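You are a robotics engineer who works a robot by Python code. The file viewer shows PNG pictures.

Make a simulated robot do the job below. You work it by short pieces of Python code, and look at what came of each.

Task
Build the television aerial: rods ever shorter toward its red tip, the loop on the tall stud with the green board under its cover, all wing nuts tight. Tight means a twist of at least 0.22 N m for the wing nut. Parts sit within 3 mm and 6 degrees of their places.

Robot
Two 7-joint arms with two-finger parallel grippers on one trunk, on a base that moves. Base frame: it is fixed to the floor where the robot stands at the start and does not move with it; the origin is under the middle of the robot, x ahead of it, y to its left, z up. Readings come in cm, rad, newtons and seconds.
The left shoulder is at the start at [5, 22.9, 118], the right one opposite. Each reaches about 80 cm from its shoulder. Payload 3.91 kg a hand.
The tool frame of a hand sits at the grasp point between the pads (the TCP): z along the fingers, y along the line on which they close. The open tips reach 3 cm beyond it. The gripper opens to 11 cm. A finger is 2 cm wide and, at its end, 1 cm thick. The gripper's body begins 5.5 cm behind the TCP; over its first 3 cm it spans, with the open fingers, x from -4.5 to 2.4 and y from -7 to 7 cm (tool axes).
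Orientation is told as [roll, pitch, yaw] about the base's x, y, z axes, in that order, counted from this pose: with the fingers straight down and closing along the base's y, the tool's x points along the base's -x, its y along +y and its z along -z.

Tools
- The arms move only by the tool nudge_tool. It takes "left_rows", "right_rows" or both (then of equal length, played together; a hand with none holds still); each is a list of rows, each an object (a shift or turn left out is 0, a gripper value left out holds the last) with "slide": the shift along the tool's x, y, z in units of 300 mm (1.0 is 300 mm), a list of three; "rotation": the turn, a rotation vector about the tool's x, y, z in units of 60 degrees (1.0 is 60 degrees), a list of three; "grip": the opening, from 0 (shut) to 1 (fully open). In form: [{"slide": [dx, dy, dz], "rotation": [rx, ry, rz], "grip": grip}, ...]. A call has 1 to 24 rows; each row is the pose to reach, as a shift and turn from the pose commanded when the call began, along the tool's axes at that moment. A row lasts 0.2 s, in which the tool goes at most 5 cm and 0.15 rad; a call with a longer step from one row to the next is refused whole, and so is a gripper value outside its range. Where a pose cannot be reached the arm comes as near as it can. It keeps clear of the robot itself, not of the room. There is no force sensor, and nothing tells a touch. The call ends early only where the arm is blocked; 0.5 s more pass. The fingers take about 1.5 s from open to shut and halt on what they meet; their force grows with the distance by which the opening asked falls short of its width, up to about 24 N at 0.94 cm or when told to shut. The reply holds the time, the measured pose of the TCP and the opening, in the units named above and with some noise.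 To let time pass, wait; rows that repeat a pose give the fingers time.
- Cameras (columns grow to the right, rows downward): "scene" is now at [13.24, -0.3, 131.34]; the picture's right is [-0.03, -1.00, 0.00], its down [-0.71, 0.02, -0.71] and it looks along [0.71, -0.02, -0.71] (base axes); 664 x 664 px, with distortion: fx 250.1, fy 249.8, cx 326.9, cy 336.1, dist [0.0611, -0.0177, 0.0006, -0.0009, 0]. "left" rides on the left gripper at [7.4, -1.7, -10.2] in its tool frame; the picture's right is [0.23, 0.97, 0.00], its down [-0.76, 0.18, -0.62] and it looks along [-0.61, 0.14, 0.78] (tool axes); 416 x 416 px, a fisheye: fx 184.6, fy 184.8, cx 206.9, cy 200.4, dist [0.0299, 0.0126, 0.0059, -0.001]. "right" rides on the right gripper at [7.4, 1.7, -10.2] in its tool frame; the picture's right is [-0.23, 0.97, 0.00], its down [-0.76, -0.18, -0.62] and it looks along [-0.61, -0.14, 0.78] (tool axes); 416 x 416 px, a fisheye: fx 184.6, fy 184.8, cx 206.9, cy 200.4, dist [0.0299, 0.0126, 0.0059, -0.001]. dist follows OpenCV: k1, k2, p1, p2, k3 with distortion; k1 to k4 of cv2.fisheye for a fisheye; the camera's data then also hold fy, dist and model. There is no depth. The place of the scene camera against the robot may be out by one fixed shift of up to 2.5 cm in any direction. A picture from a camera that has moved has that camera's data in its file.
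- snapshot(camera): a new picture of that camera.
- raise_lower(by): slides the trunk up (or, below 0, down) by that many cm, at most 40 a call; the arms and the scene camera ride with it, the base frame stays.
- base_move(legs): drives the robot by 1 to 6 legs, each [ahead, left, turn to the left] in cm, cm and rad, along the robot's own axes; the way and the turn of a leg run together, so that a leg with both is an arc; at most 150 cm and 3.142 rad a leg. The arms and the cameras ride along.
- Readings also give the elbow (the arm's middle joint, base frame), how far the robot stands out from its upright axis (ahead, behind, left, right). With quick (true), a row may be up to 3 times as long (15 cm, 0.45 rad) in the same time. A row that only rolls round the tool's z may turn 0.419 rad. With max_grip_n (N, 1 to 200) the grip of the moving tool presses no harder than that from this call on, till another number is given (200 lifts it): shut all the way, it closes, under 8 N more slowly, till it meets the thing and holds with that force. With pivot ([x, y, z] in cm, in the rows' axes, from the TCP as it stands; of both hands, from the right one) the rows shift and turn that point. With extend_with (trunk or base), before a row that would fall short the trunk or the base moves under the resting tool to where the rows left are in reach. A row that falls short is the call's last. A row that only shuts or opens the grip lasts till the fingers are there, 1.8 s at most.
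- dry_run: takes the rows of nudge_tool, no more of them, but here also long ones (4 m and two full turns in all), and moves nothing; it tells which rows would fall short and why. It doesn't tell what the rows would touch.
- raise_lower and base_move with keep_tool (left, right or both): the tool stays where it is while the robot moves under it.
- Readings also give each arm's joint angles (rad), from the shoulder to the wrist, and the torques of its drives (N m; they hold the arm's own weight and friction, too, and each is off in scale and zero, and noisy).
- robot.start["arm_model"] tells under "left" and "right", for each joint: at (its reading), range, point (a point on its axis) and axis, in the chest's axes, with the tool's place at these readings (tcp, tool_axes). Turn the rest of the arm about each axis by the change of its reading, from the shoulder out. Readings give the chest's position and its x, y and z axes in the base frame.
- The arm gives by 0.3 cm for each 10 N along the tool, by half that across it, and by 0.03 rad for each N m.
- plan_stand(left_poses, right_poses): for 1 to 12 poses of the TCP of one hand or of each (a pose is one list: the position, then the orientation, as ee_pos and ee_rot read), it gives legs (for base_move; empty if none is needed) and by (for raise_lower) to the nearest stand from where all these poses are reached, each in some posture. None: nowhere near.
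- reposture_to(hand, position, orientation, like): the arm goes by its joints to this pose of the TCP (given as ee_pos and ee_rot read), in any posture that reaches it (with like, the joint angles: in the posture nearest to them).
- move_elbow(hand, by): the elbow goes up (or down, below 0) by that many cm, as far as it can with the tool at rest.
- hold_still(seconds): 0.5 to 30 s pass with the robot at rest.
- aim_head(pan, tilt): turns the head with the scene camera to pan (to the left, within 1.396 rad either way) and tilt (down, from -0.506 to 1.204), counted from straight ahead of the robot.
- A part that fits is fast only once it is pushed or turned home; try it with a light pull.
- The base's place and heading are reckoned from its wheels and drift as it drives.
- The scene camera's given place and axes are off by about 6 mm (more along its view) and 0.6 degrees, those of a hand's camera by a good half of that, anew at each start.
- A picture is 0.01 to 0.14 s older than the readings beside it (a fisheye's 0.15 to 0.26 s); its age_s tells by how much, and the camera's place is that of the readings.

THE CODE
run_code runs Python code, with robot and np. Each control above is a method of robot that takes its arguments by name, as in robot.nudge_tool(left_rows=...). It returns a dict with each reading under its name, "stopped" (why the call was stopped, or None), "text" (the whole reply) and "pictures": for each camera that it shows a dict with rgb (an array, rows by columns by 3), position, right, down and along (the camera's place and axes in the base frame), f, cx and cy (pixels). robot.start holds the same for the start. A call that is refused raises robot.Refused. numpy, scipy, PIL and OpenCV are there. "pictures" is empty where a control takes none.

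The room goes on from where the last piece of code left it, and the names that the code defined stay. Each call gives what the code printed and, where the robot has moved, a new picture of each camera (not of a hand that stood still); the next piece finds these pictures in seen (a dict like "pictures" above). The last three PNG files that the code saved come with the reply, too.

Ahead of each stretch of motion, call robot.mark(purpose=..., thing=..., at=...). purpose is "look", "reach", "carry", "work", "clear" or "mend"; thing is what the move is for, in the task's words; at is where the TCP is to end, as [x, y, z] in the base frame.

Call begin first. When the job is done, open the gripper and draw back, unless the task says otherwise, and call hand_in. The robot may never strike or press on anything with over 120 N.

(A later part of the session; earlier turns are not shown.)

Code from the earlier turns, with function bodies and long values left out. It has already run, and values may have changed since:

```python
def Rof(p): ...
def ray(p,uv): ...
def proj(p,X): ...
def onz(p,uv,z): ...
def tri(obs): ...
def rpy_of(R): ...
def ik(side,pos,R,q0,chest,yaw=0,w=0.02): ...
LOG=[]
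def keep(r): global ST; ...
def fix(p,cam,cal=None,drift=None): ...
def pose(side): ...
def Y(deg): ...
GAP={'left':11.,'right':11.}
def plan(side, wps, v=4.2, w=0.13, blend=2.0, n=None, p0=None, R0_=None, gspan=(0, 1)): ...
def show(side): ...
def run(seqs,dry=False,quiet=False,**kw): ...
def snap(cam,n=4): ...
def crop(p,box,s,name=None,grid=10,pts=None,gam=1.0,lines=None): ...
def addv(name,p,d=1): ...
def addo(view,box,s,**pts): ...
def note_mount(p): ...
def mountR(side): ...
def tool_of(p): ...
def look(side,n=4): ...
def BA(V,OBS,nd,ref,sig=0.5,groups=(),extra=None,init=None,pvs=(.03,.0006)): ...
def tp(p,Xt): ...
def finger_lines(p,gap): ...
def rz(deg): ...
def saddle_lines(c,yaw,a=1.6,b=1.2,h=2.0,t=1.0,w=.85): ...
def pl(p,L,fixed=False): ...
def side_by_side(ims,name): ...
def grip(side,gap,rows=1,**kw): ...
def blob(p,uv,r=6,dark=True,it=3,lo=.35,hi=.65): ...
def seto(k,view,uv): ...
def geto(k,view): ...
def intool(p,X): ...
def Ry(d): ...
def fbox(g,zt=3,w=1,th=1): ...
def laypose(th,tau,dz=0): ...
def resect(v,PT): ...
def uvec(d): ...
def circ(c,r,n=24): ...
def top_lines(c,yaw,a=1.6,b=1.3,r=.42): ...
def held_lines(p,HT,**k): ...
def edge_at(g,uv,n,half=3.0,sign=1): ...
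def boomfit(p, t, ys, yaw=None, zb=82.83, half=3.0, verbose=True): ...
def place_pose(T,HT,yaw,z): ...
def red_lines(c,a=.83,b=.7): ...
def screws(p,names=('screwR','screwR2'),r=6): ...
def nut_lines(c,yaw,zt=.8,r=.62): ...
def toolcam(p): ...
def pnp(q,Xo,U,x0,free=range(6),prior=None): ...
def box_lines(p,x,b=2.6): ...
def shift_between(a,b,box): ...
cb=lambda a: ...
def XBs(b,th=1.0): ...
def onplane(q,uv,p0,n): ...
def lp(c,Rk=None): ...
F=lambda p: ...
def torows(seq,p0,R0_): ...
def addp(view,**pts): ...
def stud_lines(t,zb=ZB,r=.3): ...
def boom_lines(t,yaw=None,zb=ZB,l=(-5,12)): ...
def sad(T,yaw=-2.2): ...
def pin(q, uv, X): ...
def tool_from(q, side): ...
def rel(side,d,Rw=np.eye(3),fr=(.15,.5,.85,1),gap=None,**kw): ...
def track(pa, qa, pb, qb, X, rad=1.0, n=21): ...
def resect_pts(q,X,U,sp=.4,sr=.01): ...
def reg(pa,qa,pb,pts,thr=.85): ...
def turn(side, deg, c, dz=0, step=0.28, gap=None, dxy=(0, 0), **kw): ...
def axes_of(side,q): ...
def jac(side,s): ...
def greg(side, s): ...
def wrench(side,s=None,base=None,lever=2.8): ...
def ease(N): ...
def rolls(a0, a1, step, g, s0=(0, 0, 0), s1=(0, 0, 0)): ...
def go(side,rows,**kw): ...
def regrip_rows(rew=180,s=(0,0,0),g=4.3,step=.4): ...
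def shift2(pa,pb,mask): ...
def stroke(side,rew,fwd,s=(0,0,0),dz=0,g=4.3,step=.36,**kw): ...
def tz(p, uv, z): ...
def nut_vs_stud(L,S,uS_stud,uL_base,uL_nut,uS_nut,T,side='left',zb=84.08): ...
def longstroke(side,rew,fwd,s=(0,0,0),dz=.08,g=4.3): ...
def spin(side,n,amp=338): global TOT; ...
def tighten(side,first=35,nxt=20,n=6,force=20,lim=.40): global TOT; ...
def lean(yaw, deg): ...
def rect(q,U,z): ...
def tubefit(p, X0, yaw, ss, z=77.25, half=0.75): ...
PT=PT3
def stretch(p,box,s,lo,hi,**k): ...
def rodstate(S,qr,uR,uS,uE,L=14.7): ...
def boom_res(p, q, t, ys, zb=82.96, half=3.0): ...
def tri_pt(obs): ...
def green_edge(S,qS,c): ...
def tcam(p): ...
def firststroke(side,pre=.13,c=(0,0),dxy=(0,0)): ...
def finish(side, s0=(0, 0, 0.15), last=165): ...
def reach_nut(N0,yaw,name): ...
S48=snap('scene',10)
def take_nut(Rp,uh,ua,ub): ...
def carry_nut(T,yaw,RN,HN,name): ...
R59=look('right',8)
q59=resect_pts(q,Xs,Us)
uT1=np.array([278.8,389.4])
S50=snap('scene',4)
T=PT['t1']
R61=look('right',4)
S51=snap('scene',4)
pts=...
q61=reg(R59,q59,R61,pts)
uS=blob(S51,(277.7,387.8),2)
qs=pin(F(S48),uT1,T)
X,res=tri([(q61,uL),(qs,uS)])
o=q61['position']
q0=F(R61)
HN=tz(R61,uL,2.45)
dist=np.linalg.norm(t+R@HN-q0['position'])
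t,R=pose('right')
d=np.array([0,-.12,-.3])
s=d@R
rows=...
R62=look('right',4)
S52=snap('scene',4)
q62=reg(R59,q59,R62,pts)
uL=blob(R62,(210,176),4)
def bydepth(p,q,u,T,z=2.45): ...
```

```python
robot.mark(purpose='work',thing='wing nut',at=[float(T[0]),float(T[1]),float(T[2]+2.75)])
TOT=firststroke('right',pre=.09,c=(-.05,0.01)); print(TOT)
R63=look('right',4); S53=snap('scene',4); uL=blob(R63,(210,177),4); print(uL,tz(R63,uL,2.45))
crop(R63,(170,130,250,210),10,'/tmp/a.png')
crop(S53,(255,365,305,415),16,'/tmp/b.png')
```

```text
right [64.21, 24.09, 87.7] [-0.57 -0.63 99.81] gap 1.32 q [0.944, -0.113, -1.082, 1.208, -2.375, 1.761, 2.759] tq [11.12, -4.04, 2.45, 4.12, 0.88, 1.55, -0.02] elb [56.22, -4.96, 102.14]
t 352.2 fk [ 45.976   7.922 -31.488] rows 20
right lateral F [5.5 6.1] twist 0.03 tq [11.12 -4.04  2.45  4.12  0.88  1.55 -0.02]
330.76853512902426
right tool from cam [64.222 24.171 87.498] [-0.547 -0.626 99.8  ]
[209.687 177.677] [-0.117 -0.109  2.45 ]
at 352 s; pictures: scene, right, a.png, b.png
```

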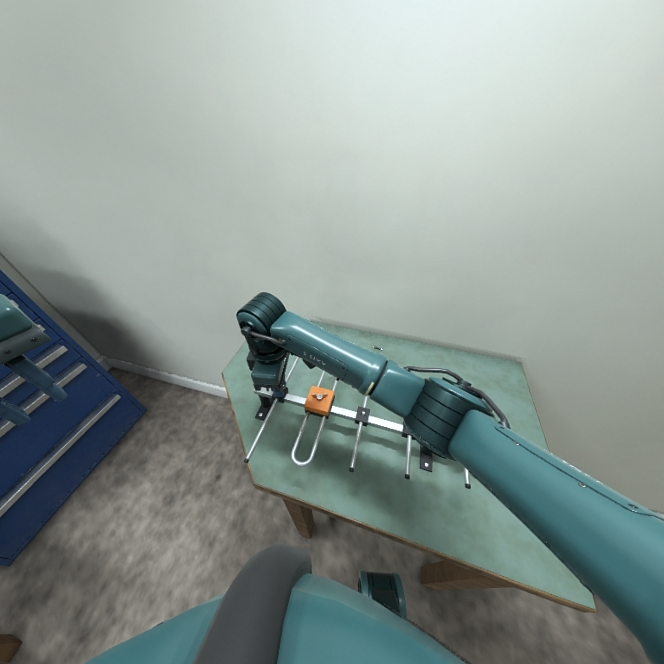

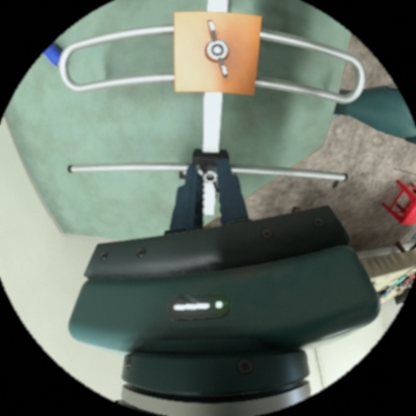

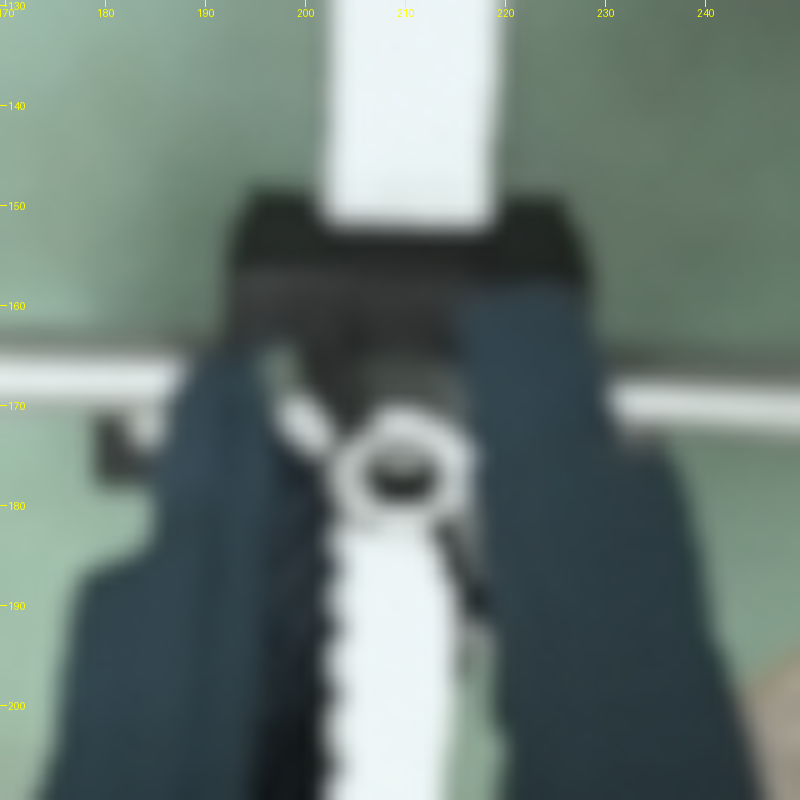

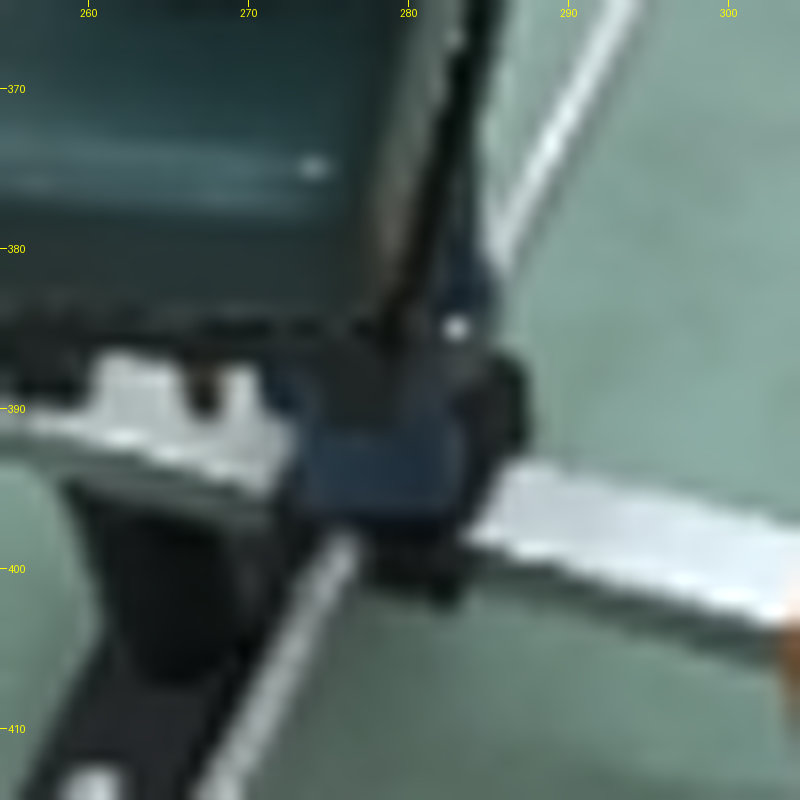

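```python
for s in LOG[-42:]:
    print(s['time_s'],np.round(s['right_ee_pos'],2),np.degrees(s['right_ee_rot']).round(1),s['right_finger_gap'],np.round(s['right_joint angles'],2),np.round(s['right_joint torques'][4:],2),np.round(s['right_elbow'],0) if 'right_elbow' in s else '')
print([ (j.get('range')) for j in robot.start['arm_model']['right']['joints']] if 'joints' in robot.start['arm_model']['right'] else robot.start['arm_model']['right'])
crop(R63,(185,150,235,205),16,'/tmp/a.png',gam=.6)
```

```text
257.4 [ 50.89 -24.16  79.32] [ -0.2  -0.4 -72.4] 4.19 [ 0.88  1.56 -1.85  2.33 -2.36  0.94 -0.55] [ 0.08 -0.09 -0.07] [ 44. -47. 117.]
258.4 [ 50.92 -24.15  79.33] [ -0.2  -0.3 -72.4] 3.12 [ 0.88  1.56 -1.85  2.33 -2.36  0.94 -0.55] [ 0.03 -0.03 -0.06] [ 44. -47. 117.]
259.6 [ 51.1  -23.94  82.96] [ -0.   -0.3 -72.2] 3.12 [ 0.92  1.64 -1.78  2.42 -2.26  1.02 -0.61] [ 0.02  0.02 -0.08] [ 42. -47. 119.]
262.9 [64.   14.65 89.9 ] [  0.   -0.1 -91.7] 3.12 [ 1.3   0.29 -1.56  1.62 -1.83  1.52  0.09] [-0.06 -0.06 -0.02] [ 64. -15. 111.]
264.0 [63.82 14.95 89.98] [  0.1  -0.  -91.7] 3.12 [ 1.3   0.28 -1.55  1.61 -1.83  1.52  0.09] [-0.03  0.   -0.06] [ 63. -15. 111.]
265.3 [63.8  14.89 89.21] [  0.1  -0.1 -91.8] 3.12 [ 1.29  0.27 -1.56  1.6  -1.84  1.51  0.08] [-0.03 -0.01 -0.04] [ 63. -15. 111.]
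266.6 [64.05 14.97 87.52] [  0.   -0.1 -91.9] 3.12 [ 1.26  0.27 -1.58  1.58 -1.87  1.48  0.07] [-0.17 -0.13 -0.05] [ 63. -15. 110.]
267.4 [63.89 14.95 87.62] [  0.2  -0.1 -91.8] 3.12 [ 1.26  0.27 -1.58  1.58 -1.87  1.48  0.08] [ 0.12 -0.26 -0.11] [ 63. -15. 110.]
268.0 [63.81 15.15 87.17] [  0.1  -0.2 -91.7] 4.28 [ 1.26  0.27 -1.58  1.58 -1.87  1.48  0.08] [-0.1  -0.11 -0.03] [ 63. -15. 110.]
268.8 [63.88 14.86 87.26] [  0.    0.3 -91.9] 6.55 [ 1.26  0.27 -1.58  1.58 -1.87  1.48  0.08] [-0.05 -0.02 -0.05] [ 63. -15. 109.]
271.9 [ 84.09 -10.35  82.71] [ -0.2  -0.4 -63.1] 6.55 [ 1.22  0.7  -1.54  1.13 -1.74  1.29 -1.3 ] [-0.07 -0.03 -0.01] [ 61. -28. 111.]
273.2 [ 83.84 -10.37  79.34] [  0.    0.3 -63.2] 6.3 [ 1.16  0.66 -1.54  1.05 -1.74  1.22 -1.34] [-0.07 -0.06 -0.05] [ 61. -27. 109.]
274.2 [ 83.84 -10.3   79.25] [  0.    0.4 -63.2] 5.06 [ 1.16  0.66 -1.54  1.05 -1.74  1.22 -1.34] [ 0.04 -0.07 -0.09] [ 61. -27. 109.]
277.4 [63.84 15.13 89.56] [ -0.1  -0.3 -91.8] 5.06 [ 1.29  0.26 -1.55  1.6  -1.85  1.53  0.08] [-0.1  -0.08 -0.01] [ 63. -15. 111.]
278.7 [63.98 15.22 88.38] [ -0.1  -0.4 -91.8] 5.06 [ 1.27  0.26 -1.56  1.57 -1.86  1.51  0.07] [-0.03  0.02 -0.05] [ 63. -15. 110.]
280.0 [64.06 15.29 87.57] [ -0.1  -0.4 -91.8] 5.06 [ 1.26  0.26 -1.57  1.56 -1.87  1.5   0.07] [ 0.04  0.02 -0.05] [ 63. -15. 110.]
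281.1 [64.04 15.26 87.4 ] [ -0.1  -0.2 -91.5] 5.06 [ 1.25  0.26 -1.57  1.56 -1.88  1.49  0.06] [-0.53 -0.53 -0.06] [ 63. -14. 110.]
281.8 [63.91 15.31 87.12] [ -0.1  -0.1 -91.7] 6.29 [ 1.25  0.26 -1.58  1.55 -1.88  1.48  0.06] [-0.07  0.08 -0.03] [ 63. -15. 110.]
284.4 [87.18 -0.01 82.55] [   0.3   -0.1 -118.5] 4.55 [ 1.24  0.31 -1.47  0.69 -1.78  1.32 -0.4 ] [-0.08 -0.12 -0.02] [ 63. -16. 110.]
285.8 [87.57  0.51 79.2 ] [   0.1    0.2 -117.5] 4.38 [ 1.19  0.2  -1.46  0.45 -1.76  1.25 -0.54] [-0.04 -0.09  0.01] [ 62. -13. 108.]
286.9 [87.47 -0.01 79.09] [   0.2    0.1 -117.5] 3.27 [ 1.19  0.22 -1.47  0.48 -1.76  1.25 -0.53] [ 0.03  0.   -0.08] [ 62. -13. 108.]
291.0 [63.77 14.69 90.46] [ 0.2  0.1 62.2] 3.27 [ 1.38  0.28 -1.64  1.62 -1.76  1.46 -2.58] [ 0.04 -0.06 -0.06] [ 64. -15. 113.]
292.3 [63.86 14.87 89.49] [ 0.1  0.  62.1] 3.27 [ 1.36  0.28 -1.66  1.61 -1.77  1.44 -2.58] [ 0.21 -0.35 -0.06] [ 64. -15. 113.]
296.5 [63.89 14.68 89.44] [  0.    0.2 105.2] 3.27 [ 0.94  0.2  -1.13  1.6  -2.2   1.84  2.77] [ 0.44 -0.53  0.  ] [ 59. -14. 102.]
301.3 [63.85 14.98 89.19] [ 0.3  0.3 40.9] 1.31 [ 1.37  0.27 -1.66  1.6  -1.77  1.43 -2.22] [-0.01  0.06 -0.05] [ 64. -15. 113.]
304.9 [63.92 15.02 89.26] [  0.1  -0.4 105.7] 1.3 [ 0.95  0.21 -1.14  1.6  -2.19  1.82  2.77] [0.05 0.19 0.  ] [ 59. -14. 102.]
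310.4 [63.83 14.92 89.02] [ 0.2  0.1 83.8] 1.37 [ 1.4   0.27 -1.71  1.6  -1.74  1.4  -2.96] [ 0.15  0.   -0.09] [ 64. -14. 114.]
314.4 [63.87 14.87 89.07] [  0.3   0.  105.4] 1.33 [ 0.95  0.2  -1.14  1.6  -2.19  1.82  2.77] [-0.46 -0.39 -0.02] [ 59. -14. 102.]
320.5 [63.95 15.02 89.2 ] [ 0.3  0.2 84. ] 1.32 [ 1.4   0.26 -1.71  1.59 -1.74  1.4  -2.96] [ 0.04 -0.03  0.01] [ 64. -15. 114.]
324.3 [63.76 14.86 89.12] [ -0.1  -0.2 105.3] 1.31 [ 0.96  0.21 -1.16  1.6  -2.18  1.81  2.78] [-0.2   0.82  0.01] [ 59. -14. 102.]
330.2 [63.9  14.88 88.97] [ 0.2  0.1 83.7] 1.33 [ 1.4   0.27 -1.72  1.6  -1.74  1.39 -2.96] [0.56 0.11 0.01] [ 64. -15. 114.]
333.0 [63.89 15.04 88.96] [  0.    0.4 -80.6] 1.34 [ 1.24  0.28 -1.52  1.6  -1.89  1.54 -0.12] [-0.23  0.35  0.3 ] [ 63. -15. 110.]
334.6 [63.82 14.95 88.85] [ -0.1   0.2 -94.7] 1.33 [ 1.23  0.28 -1.5   1.6  -1.9   1.55  0.12] [0.   0.32 0.36] [ 63. -15. 109.]
335.5 [63.87 14.97 88.97] [  -0.     0.3 -104.2] 1.34 [ 1.22  0.27 -1.48  1.6  -1.92  1.56  0.28] [ 0.26 -0.22  0.6 ] [ 63. -15. 109.]
336.6 [63.81 14.9  88.8 ] [  -0.3   -0.1 -105.3] 2.56 [ 1.21  0.27 -1.48  1.6  -1.91  1.57  0.29] [-0.06 -0.07 -0.03] [ 63. -15. 109.]
340.0 [ 82.94 -19.32  82.36] [   0.2    0.1 -100.6] 4.56 [ 1.1   0.91 -1.39  1.22 -1.78  1.29 -0.78] [ 0.04  0.01 -0.11] [ 58. -34. 110.]
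341.1 [ 83.03 -19.44  79.09] [ -0.2  -0.2 -99.3] 4.37 [ 1.05  0.86 -1.4   1.13 -1.78  1.23 -0.84] [-0.04 -0.08 -0.05] [ 58. -33. 109.]
342.1 [ 83.06 -19.39  79.13] [ -0.2  -0.3 -99.6] 3.31 [ 1.06  0.85 -1.4   1.13 -1.78  1.23 -0.83] [ 0.06 -0.15 -0.06] [ 58. -33. 109.]
346.0 [63.91 24.56 89.06] [-0.  -0.2 71.1] 3.31 [ 1.34 -0.04 -1.61  1.2  -1.78  1.45 -2.83] [-0.04  0.02 -0.08] [ 61.  -5. 112.]
347.1 [63.96 24.27 88.06] [-0.1 -0.3 71. ] 3.31 [ 1.32 -0.04 -1.62  1.2  -1.79  1.44 -2.83] [-0.02  0.11 -0.01] [ 61.  -5. 111.]
347.9 [64.09 24.11 87.74] [-0.1 -0.3 71. ] 3.3 [ 1.32 -0.04 -1.63  1.2  -1.79  1.43 -2.83] [ 0.25  0.14 -0.07] [ 61.  -6. 111.]
352.2 [64.22 24.17 87.5 ] [-0.5 -0.6 99.8] 1.32 [ 0.94 -0.11 -1.08  1.21 -2.38  1.76  2.76] [ 0.88  1.55 -0.02] [ 56.  -5. 102.]
{'at': [1.58598, 0.59097, -1.05313, 2.10591, -1.27112, 2.00992, -1.55509], 'range': [[-1.15192, 2.96706], [-0.40143, 2.56563], [-2.56563, 2.56563], [0.03491, 2.51327], [-2.86234, 2.86234], [-2.00713, 2.00713], [-3.00197, 3.00197]], 'point': [[5.0, -16.46, 0.0], [5.0, -22.9, 0.0], [12.72, -28.08, 0.12], [31.69, -38.73, 1.4], [33.48, -30.27, 6.02], [33.2, -11.81, 14.7], [33.2, -11.81, 9.2]], 'axis': [[0.0, -1.0, 0.0], [0.0153, 0.0, -0.9999], [0.8303, -0.5572, 0.0127], [-0.289, -0.4109, 0.8647], [-0.0134, 0.9048, 0.4255], [-0.9999, -0.0149, 0.0002], [-0.0002, 0.0004, -1.0]], 'slides': [False, False, False, False, False, False, False], 'tcp': [33.2, -11.8, -4.3], 'tool_axes': [[-1.0, 0.0008, 0.0002], [0.0008, 1.0, 0.0004], [-0.0002, 0.0004, -1.0]]}
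at 352 s; pictures: a.png
```

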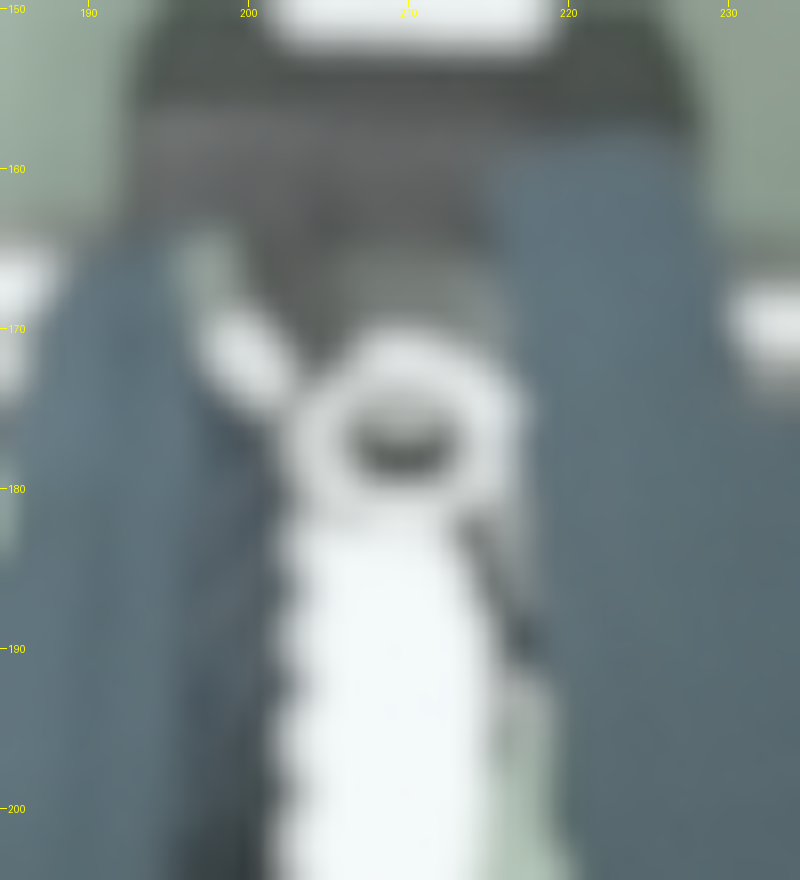

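```python
a=tz(R63,(199.5,171.5),1.65); b=tz(R63,(216.5,195),1.65); print(a,b,np.degrees(np.arctan2(-(b-a)[0],(b-a)[1])))
print(robot.dry_run(right_rows=regrip_rows(338,(-.07,-.09,.12),4.3,.41))['text'])
go('right',regrip_rows(338,(-.07,-.09,.12),4.3,.41),quick=True); wrench('right')
assert ST['right_finger_gap']<1.5
go('right',rolls(0,338,.39,0)); wrench('right')
R64=look('right',4); uL=blob(R64,(210,177),4); print(uL,tz(R64,uL,2.45))
crop(R64,(170,130,250,210),10,'/tmp/a.png',gam=.7)
```

```text
[ 1.101 -0.649  1.65 ] [-1.445  0.165  1.65 ] 72.25820888805792
every row is in reach
right [64.02, 24.03, 87.6] [-0.34 -0.17 78.44] gap 1.33 q [1.342, -0.044, -1.676, 1.194, -1.756, 1.4, -2.958] tq [14.38, -1.22, 5.15, 0.87, 0.27, -0.12, -0.1] elb [61.71, -5.37, 112.0]
t 357.8 fk [ 45.868   7.984 -31.632] rows 19
right lateral F [ 1.2 -0.6] twist -0.05 tq [14.38 -1.22  5.15  0.87  0.27 -0.12 -0.1 ]
right [64.15, 24.4, 87.69] [-0.52 -0.46 99.98] gap 1.27 q [0.963, -0.117, -1.103, 1.192, -2.347, 1.751, 2.766] tq [11.59, -2.7, 2.6, 3.22, 0.35, 1.44, 0.0] elb [56.7, -4.71, 102.31]
t 361.6 fk [ 45.983   8.202 -31.407] rows 17
right lateral F [2.9 6.1] twist 0.05 tq [11.59 -2.7   2.6   3.22  0.35  1.44  0.  ]
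right tool from cam [64.244 24.46  87.604] [-0.538 -0.441 99.965]
[209.438 175.631] [ 0.084 -0.084  2.45 ]
at 362 s; pictures: scene, a.png
```

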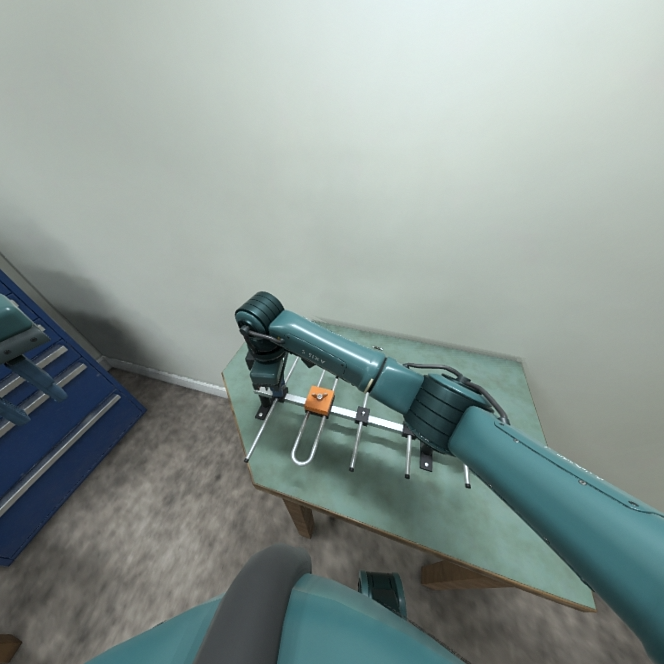

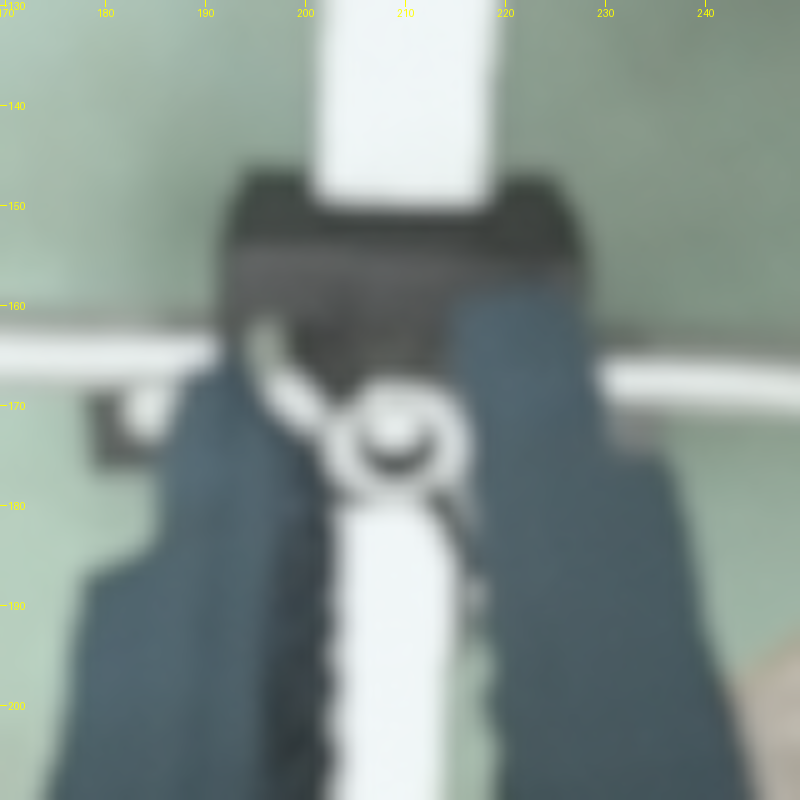

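```python
go('right',regrip_rows(338,(.06,0,.15),4.3,.41),quick=True); wrench('right')
assert ST['right_finger_gap']<1.5
go('right',rolls(0,338,.39,0)); F_,tw=wrench('right')
R65=look('right',4); uL=blob(R65,(210,177),4); print(uL,tz(R65,uL,2.45))
crop(R65,(170,130,250,210),10,'/tmp/a.png',gam=.7)
if tw<.2 and ST['right_finger_gap']<1.5:
    go('right',regrip_rows(338,(0,0,0),4.3,.41)); wrench('right')
    assert ST['right_finger_gap']<1.5
    last=318; rows=rolls(0,last-25,.37,0)[:-1]; a=rows[-1]['rotation'][2]*60
    rows+=[{'slide':[0,0,0],'rotation':[0,0,float(a+(last-a)*f)/60],'grip':0.} for f in (.35,.62,.84,1)]
    go('right',rows,max_grip_n=20); wrench('right')
    R66=look('right',4); crop(R66,(170,130,250,210),10,'/tmp/b.png',gam=.7)
```

```text
right [64.06, 24.12, 87.41] [ 0.   -0.29 78.27] gap 1.34 q [1.344, -0.044, -1.681, 1.19, -1.745, 1.393, -2.958] tq [14.28, -1.17, 5.31, 0.68, 0.19, 0.02, -0.07] elb [61.62, -5.09, 112.08]
t 367.2 fk [ 45.865   8.001 -31.711] rows 19
right lateral F [0.9 0.1] twist -0.02 tq [14.28 -1.17  5.31  0.68  0.19  0.02 -0.07]
right [64.06, 24.33, 87.54] [-0.34 -0.4  99.92] gap 1.3 q [0.972, -0.112, -1.122, 1.187, -2.33, 1.737, 2.775] tq [11.1, -2.22, 2.2, 3.11, 0.27, 1.45, 0.0] elb [56.81, -4.62, 102.63]
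t 371.0 fk [ 46.032   8.182 -31.624] rows 17
right lateral F [2.5 6.3] twist 0.05 tq [11.1  -2.22  2.2   3.11  0.27  1.45  0.  ]
right tool from cam [64.192 24.406 87.39 ] [-0.331 -0.464 99.858]
[209.862 176.134] [ 0.027 -0.061  2.45 ]
right [64.02, 24.07, 87.36] [-0.11  0.   78.15] gap 1.29 q [1.353, -0.044, -1.688, 1.192, -1.738, 1.395, -2.95] tq [15.0, -2.84, 5.41, 0.99, 0.22, -0.48, -0.06] elb [61.48, -5.29, 112.13]
t 377.1 fk [ 45.917   7.883 -31.532] rows 19
right lateral F [ 1.  -2.2] twist -0.01 tq [15.   -2.84  5.41  0.99  0.22 -0.48 -0.06]
right [64.16, 24.2, 87.44] [ -0.52  -0.06 120.61] gap 1.22 q [1.009, -0.094, -1.178, 1.189, -2.269, 1.71, 2.44] tq [12.46, -3.27, 2.64, 3.13, 0.56, 0.92, 0.21] elb [57.59, -5.15, 103.34]
t 381.3 fk [ 46.086   8.046 -31.581] rows 19
right lateral F [3.3 3.7] twist 0.26 tq [12.46 -3.27  2.64  3.13  0.56  0.92  0.21]
right tool from cam [64.377 24.303 87.332] [ -0.513  -0.126 120.548]
at 381 s; pictures: scene, right, a.png, b.png
```

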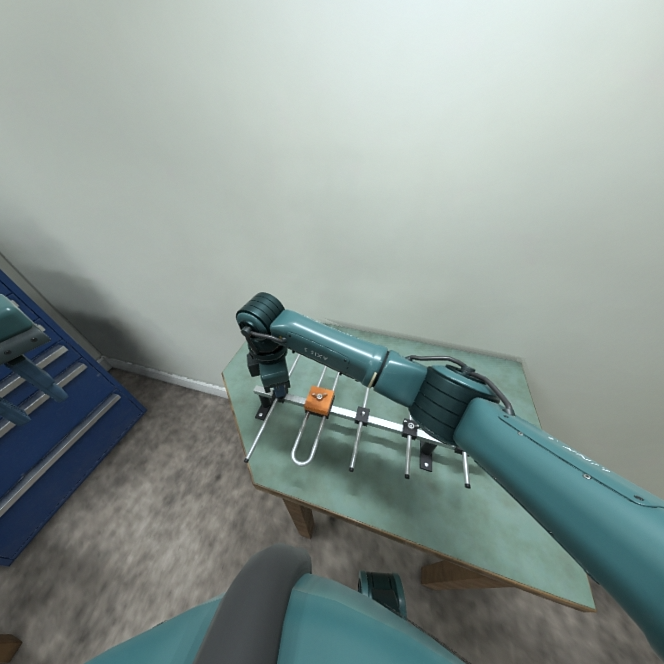

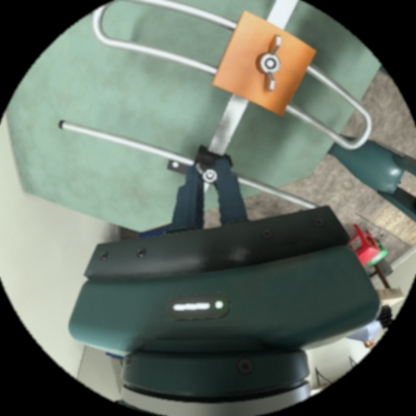

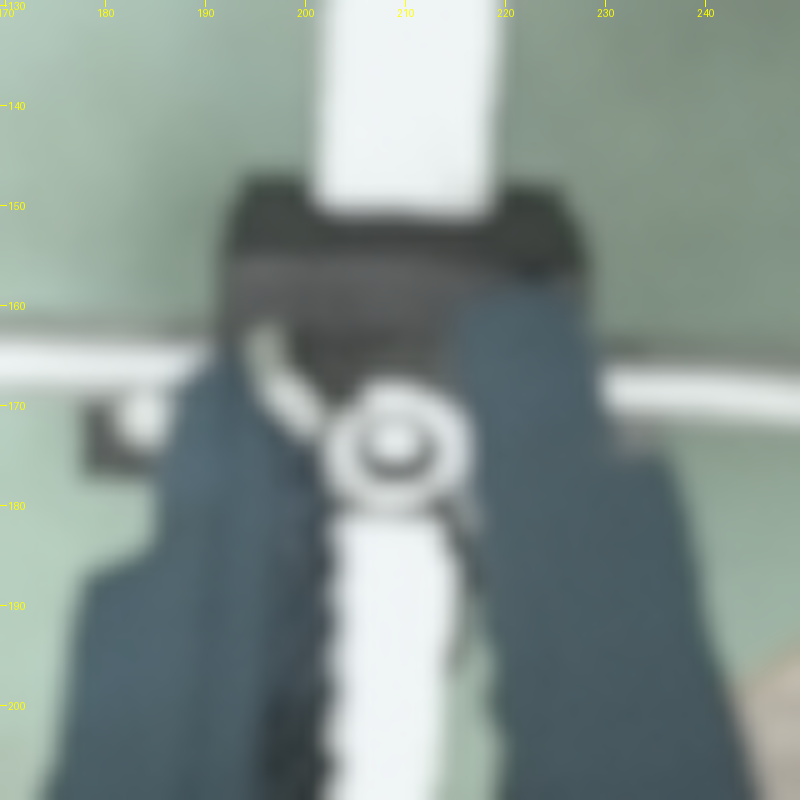

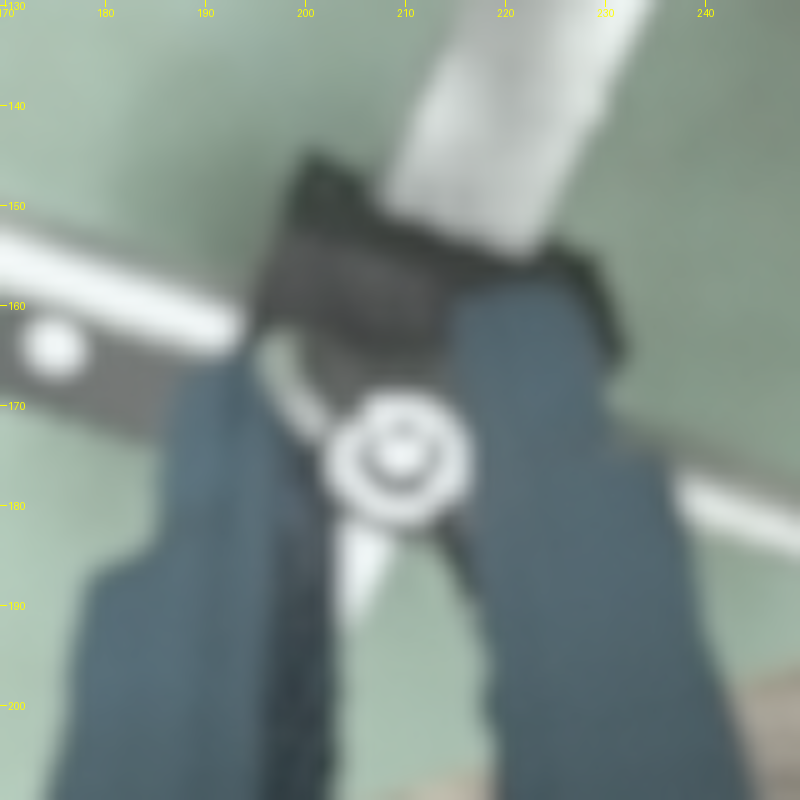

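```python
go('right',rolls(0,21,.12,0)); wrench('right')
R67=look('right',4); crop(R67,(170,130,250,210),10,'/tmp/b.png',gam=.7)
```

```text
right [64.14, 24.22, 87.45] [-0.06 -0.46 99.98] gap 1.29 q [0.976, -0.108, -1.126, 1.185, -2.318, 1.735, 2.773] tq [12.11, -2.09, 3.03, 3.56, 0.23, 1.04, 0.43] elb [57.02, -4.46, 102.63]
t 382.5 fk [ 46.048   8.062 -31.654] rows 5
right lateral F [2.  4.5] twist 0.48 tq [12.11 -2.09  3.03  3.56  0.23  1.04  0.43]
right tool from cam [64.186 24.363 87.358] [-0.075 -0.426 99.945]
at 382 s; pictures: scene, right, b.png
```

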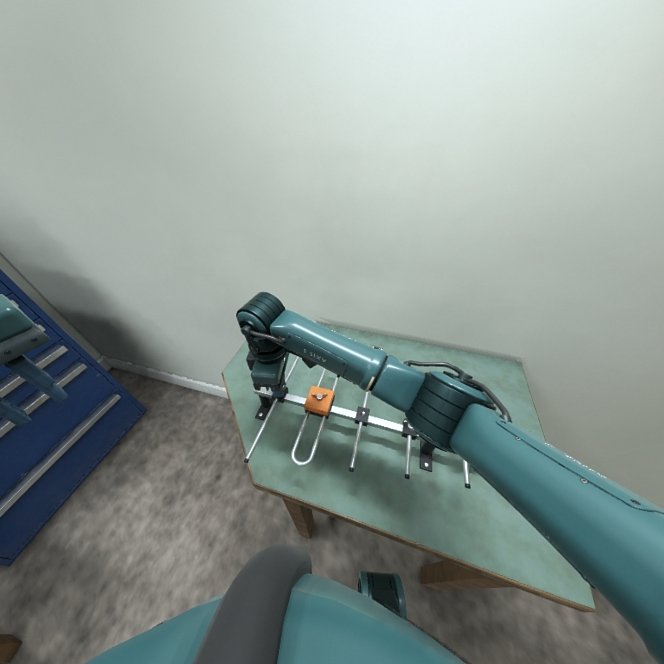

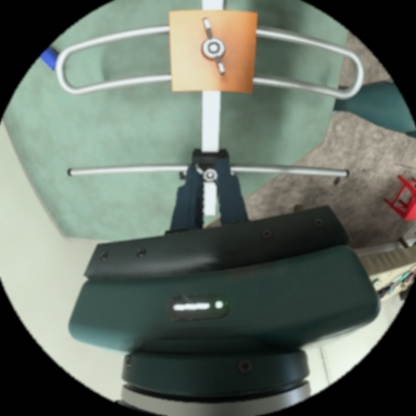

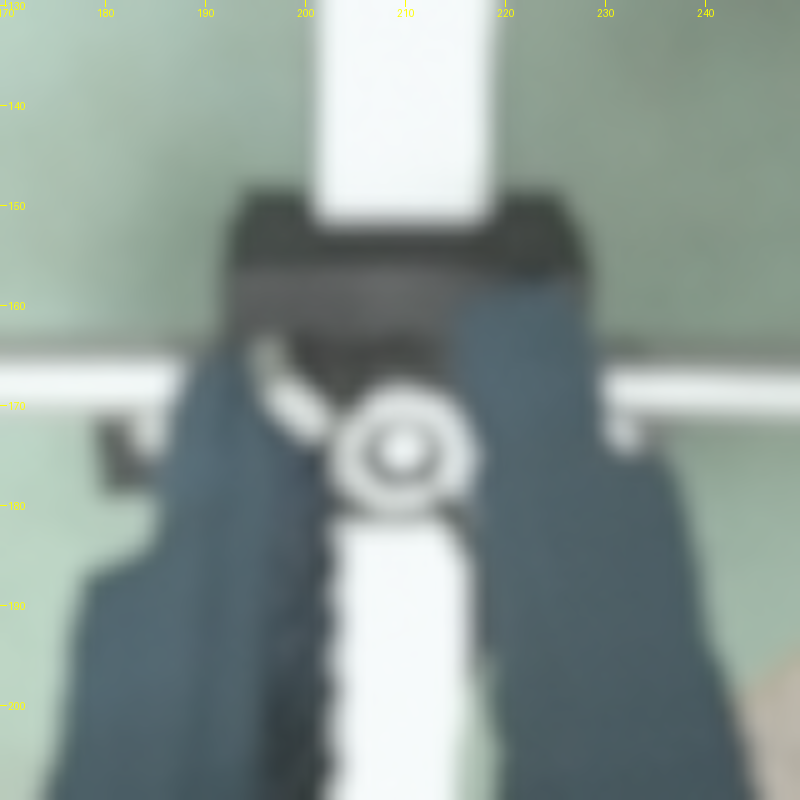

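```python
t,R=pose('right')
N0=np.array([75.45,-23.05,79.1]); yaw=-54.; y0=np.degrees(rpy_of(R))[2]-360; RN=Y(yaw)
P=lambda f,z:np.r_[(t+(N0-t)*f)[:2],z]
wps=[(np.r_[t[:2],91.6],R,3.0),(P(.12,92.8),Y(y0+.16*(yaw-y0)),3.3),(P(.4,92.8),Y(y0+.48*(yaw-y0)),3.8),(P(.75,91.),Y(y0+.84*(yaw-y0)),4.4),(N0+[-.5,1,7.5],RN,4.6),(N0+[0,0,3.3],RN,4.6)]
GAP['right']=2.6
seq=plan('right',wps,v=4.2,w=.235,blend=1.2)
print(len(seq)); print(np.array([np.r_[s[0],np.degrees(rpy_of(s[1]))[2]] for s in seq]).round(1))
print(robot.dry_run(right_rows=torows(seq,*pose('right')))['text'])
```

```text
20
[[  64.2   24.4   88.4   99.9]
 [  64.2   24.1   91.1   99.9]
 [  64.7   22.1   92.1  112.9]
 [  65.3   19.8   92.6  126.2]
 [  65.8   17.4   92.8  139.4]
 [  66.5   14.7   92.8  152.7]
 [  67.1   12.    92.8  166. ]
 [  67.8    9.3   92.8  179.2]
 [  68.4    6.7   92.8 -167.5]
 [  69.1    3.8   92.6 -154.2]
 [  69.8    0.9   92.3 -140.9]
 [  70.5   -2.1   92.  -127.7]
 [  71.2   -5.1   91.7 -114.4]
 [  71.9   -8.    91.3 -101.1]
 [  72.6  -11.1   90.9  -87.9]
 [  73.4  -14.7   89.6  -76.3]
 [  74.2  -18.5   88.   -64.9]
 [  74.9  -21.8   86.2  -54. ]
 [  75.3  -22.8   83.4  -54. ]
 [  75.5  -23.1   82.4  -54. ]]
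every row is in reach
at 382 s; pictures: scene
```

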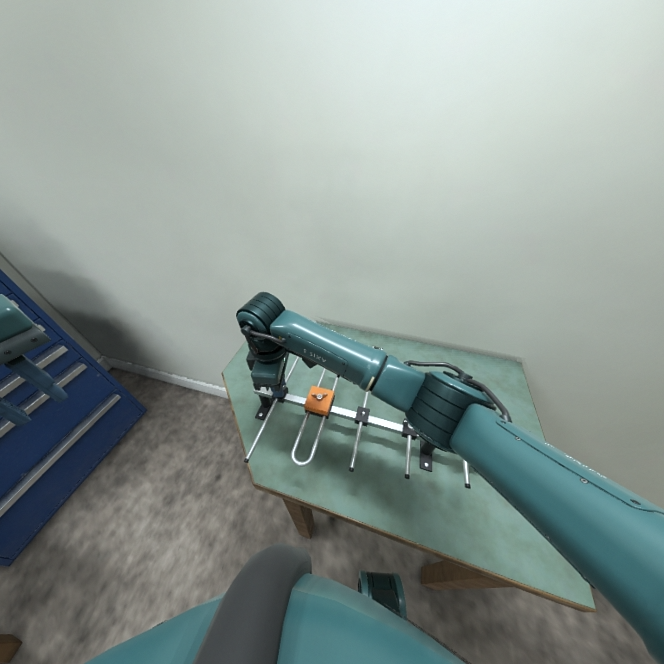

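```python
def unwrap_rows(rows):
    prev=np.zeros(3)
    for x in rows:
        v=np.radians(np.array(x['rotation'])*60); n=np.linalg.norm(v)
        if n>1e-6:
            alt=v/n*(n-2*np.pi)
            if np.linalg.norm(alt-prev)<np.linalg.norm(v-prev): v=alt
        x['rotation']=(np.degrees(v)/60).tolist(); prev=v
    return rows
robot.mark(purpose='clear',thing='wing nut',at=[64.1,24.3,91.6])
grip('right',2.6,max_grip_n=200)
t,R=pose('right'); print(t,np.degrees(rpy_of(R)))
y0=np.degrees(rpy_of(R))[2]-360
wps=[(np.r_[t[:2],91.6],R,3.0),(P(.12,92.8),Y(y0+.16*(yaw-y0)),3.3),(P(.4,92.8),Y(y0+.48*(yaw-y0)),3.8),(P(.75,91.),Y(y0+.84*(yaw-y0)),4.4),(N0+[-.5,1,7.5],RN,4.6),(N0+[0,0,3.3],RN,4.6)]
seq=plan('right',wps,v=4.2,w=.235,blend=1.2)
rows=unwrap_rows(torows(seq+[seq[-1]]*2,t,R))
print(np.array([np.r_[np.array(x['slide'])*30,np.array(x['rotation'])*60] for x in rows]).round(1))
print(robot.dry_run(right_rows=rows)['text'])
```

```text
right [64.17, 24.2, 87.52] [-0.17 -0.11 99.41] gap 2.6 q [0.974, -0.108, -1.127, 1.187, -2.321, 1.742, 2.784] tq [13.45, -3.03, 3.2, 3.95, -0.13, 0.1, 0.0] elb [57.08, -5.0, 102.74]
[64.17 24.2  87.52] [-0.172 -0.115 99.408]
[[  -0.    -0.    -1.     0.    -0.     0. ]
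 [   0.3   -0.    -3.7   -0.     0.    -0.2]
 [   2.4   -0.2   -4.6   -0.1    0.   -13.4]
 [   4.7   -0.3   -5.1   -0.2    0.   -26.7]
 [   7.2   -0.5   -5.3   -0.2    0.   -40. ]
 [   9.9   -0.7   -5.3   -0.2    0.   -53.2]
 [  12.7   -0.9   -5.3   -0.2    0.   -66.5]
 [  15.4   -1.1   -5.3   -0.2   -0.   -79.7]
 [  18.1   -1.3   -5.3   -0.2   -0.1  -93. ]
 [  21.    -1.5   -5.1   -0.2   -0.1 -106.3]
 [  24.    -1.7   -4.8   -0.2   -0.1 -119.5]
 [  27.    -1.9   -4.5   -0.2   -0.1 -132.8]
 [  30.1   -2.1   -4.2   -0.2   -0.2 -146.1]
 [  33.1   -2.3   -3.9   -0.2   -0.2 -159.3]
 [  36.2   -2.5   -3.5   -0.2   -0.2 -172.6]
 [  39.9   -2.7   -2.1   -0.2   -0.3 -184.2]
 [  43.7   -2.9   -0.6   -0.2   -0.3 -195.7]
 [  47.2   -3.1    1.3   -0.1   -0.4 -206.6]
 [  48.2   -3.3    4.    -0.1   -0.4 -206.6]
 [  48.5   -3.4    5.    -0.1   -0.4 -206.6]
 [  48.5   -3.4    5.    -0.1   -0.4 -206.6]
 [  48.5   -3.4    5.    -0.1   -0.4 -206.6]]
every row is in reach
at 383 s; pictures: scene, right
```

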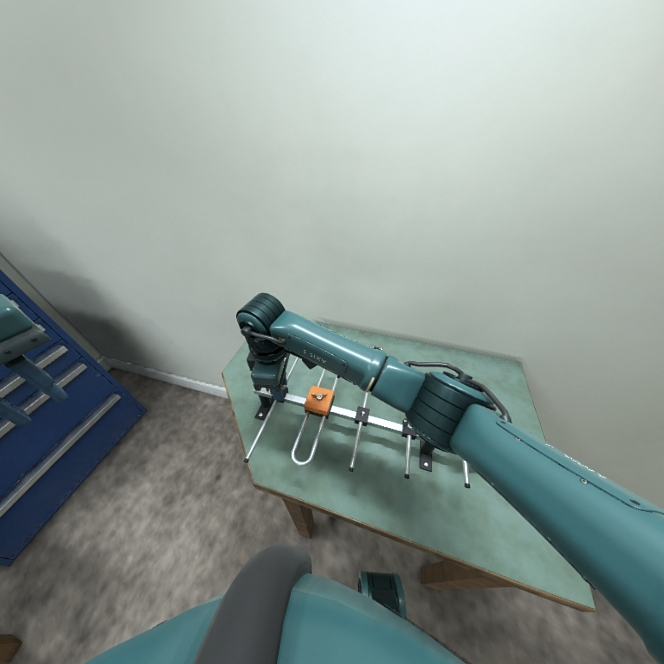

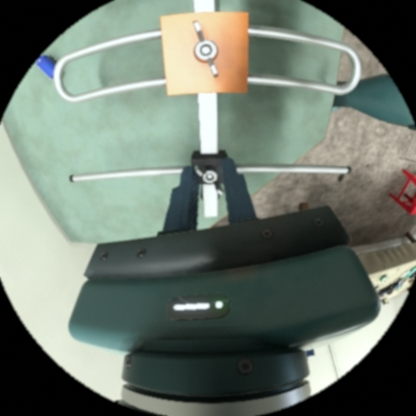

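```python
robot.mark(purpose='reach',thing='wing nut',at=list(map(float,N0)))
go('right',rows,quick=True)
R68=look('right',4); S54=snap('scene',6)
q=F(R68); print(proj(q,np.array([75.45,-23.05,76.68])))
crop(R68,(170,105,250,185),10,'/tmp/a.png',gam=.8)
crop(S54,(340,390,385,435),18,'/tmp/b.png')
```

```text
right [75.24, -23.33, 82.37] [  0.06   0.23 -54.32] gap 4.62 q [1.021, 1.173, -1.419, 1.581, -1.789, 1.218, -1.473] tq [9.67, 4.81, 5.27, 1.15, -0.07, -0.09, -0.01] elb [52.79, -40.13, 111.69]
t 387.5 fk [ 43.196 -40.732 -36.729] rows 22
right tool from cam [ 75.298 -23.216  82.42 ] [ -0.155   0.117 -54.375]
[212.28  158.307]
at 388 s; pictures: scene, right, a.png, b.png
```

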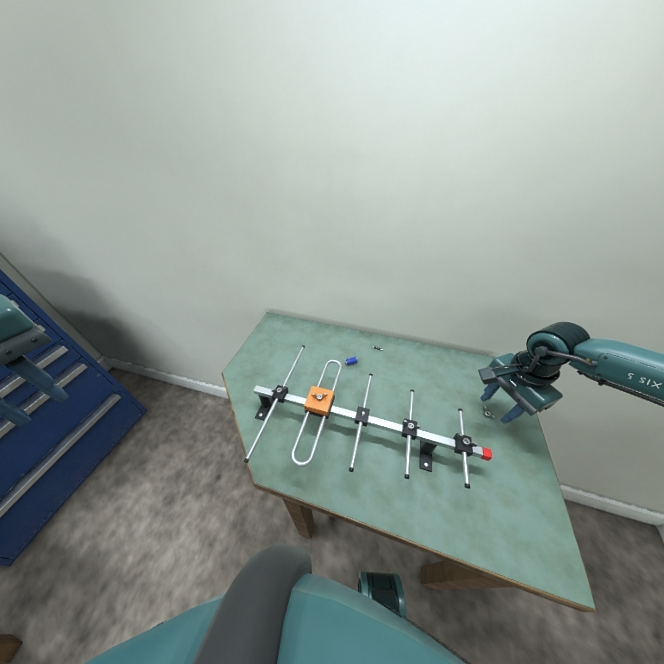

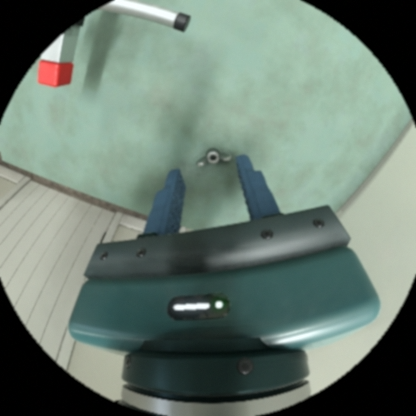

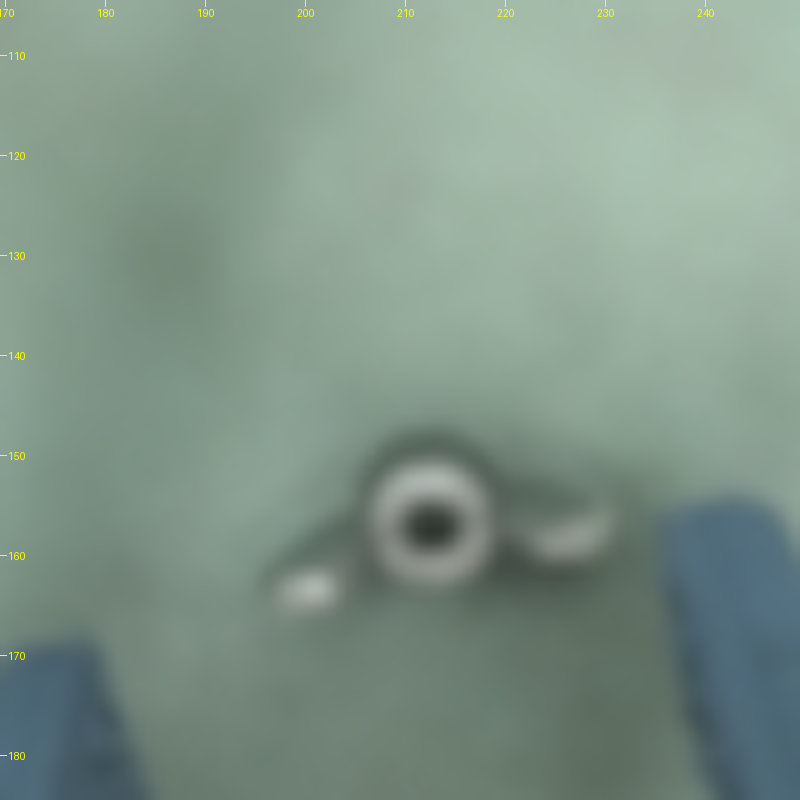

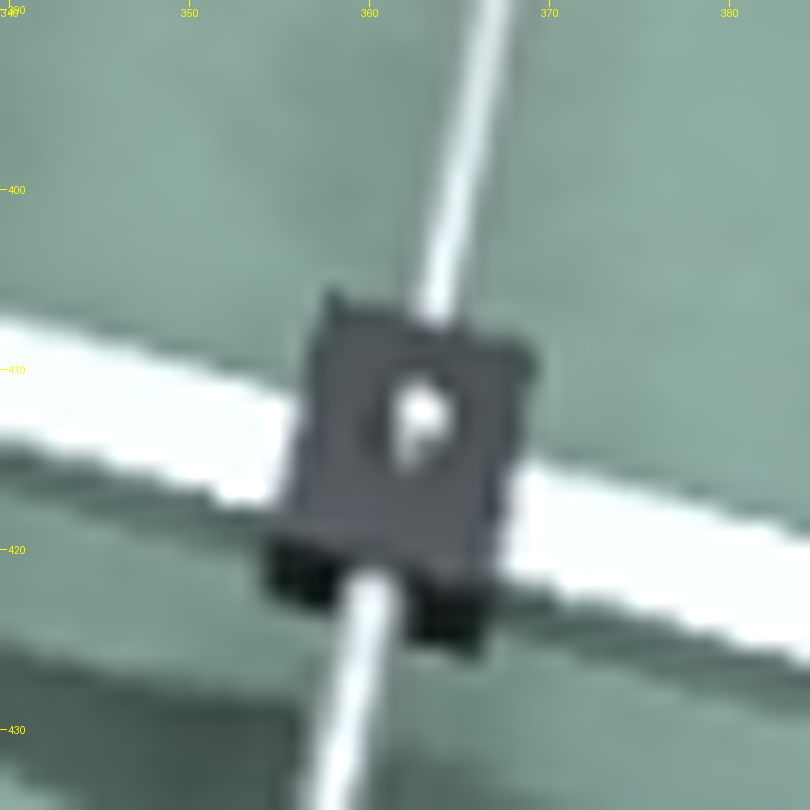

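```python
uT3=np.array([362.8,412.2]); print(blob(S54,uT3,2,dark=False))
R69,HN,RN=take_nut(R68,(212.6,156.9),(200.5,163.6),(226.5,158.6))
crop(R69,(170,135,250,215),10,'/tmp/a.png',gam=.8)
```

```text
[362.911 412.549]
[ 75.419 -22.896  76.68 ] [ 75.51  -22.957  77.42 ] 34.59136567463534
right [75.34, -23.0, 79.05] [  0.29  -0.06 -55.29] gap 4.37 q [0.967, 1.121, -1.436, 1.511, -1.82, 1.143, -1.463] tq [9.74, 4.85, 4.27, 1.08, 0.08, 0.02, -0.1] elb [53.51, -39.48, 110.53]
t 388.7 rows 5 chest [22.25, 3.32, 119.29]
right lateral F [ 0.3 -0.2] twist -0.05 tq [ 9.74  4.85  4.27  1.08  0.08  0.02 -0.1 ]
right tool from cam [ 75.486 -22.906  78.933] [  0.365  -0.108 -55.192]
[211.402 177.19 ] [-0.037  0.134 -0.196]
right [75.57, -22.98, 79.14] [  0.17   0.   -55.18] gap 3.3 q [0.972, 1.115, -1.435, 1.506, -1.817, 1.152, -1.466] tq [10.08, 5.58, 5.15, 0.98, 0.08, -0.08, -0.1] elb [53.89, -39.45, 110.71]
t 389.8 fk [ 43.547 -40.398 -40.054] rows 2
right tool from cam [ 75.636 -22.981  79.104] [  0.207  -0.075 -55.056]
[209.55 177.13] [-0.064 -0.109  2.45 ]
at 390 s; pictures: scene, right, a.png
```

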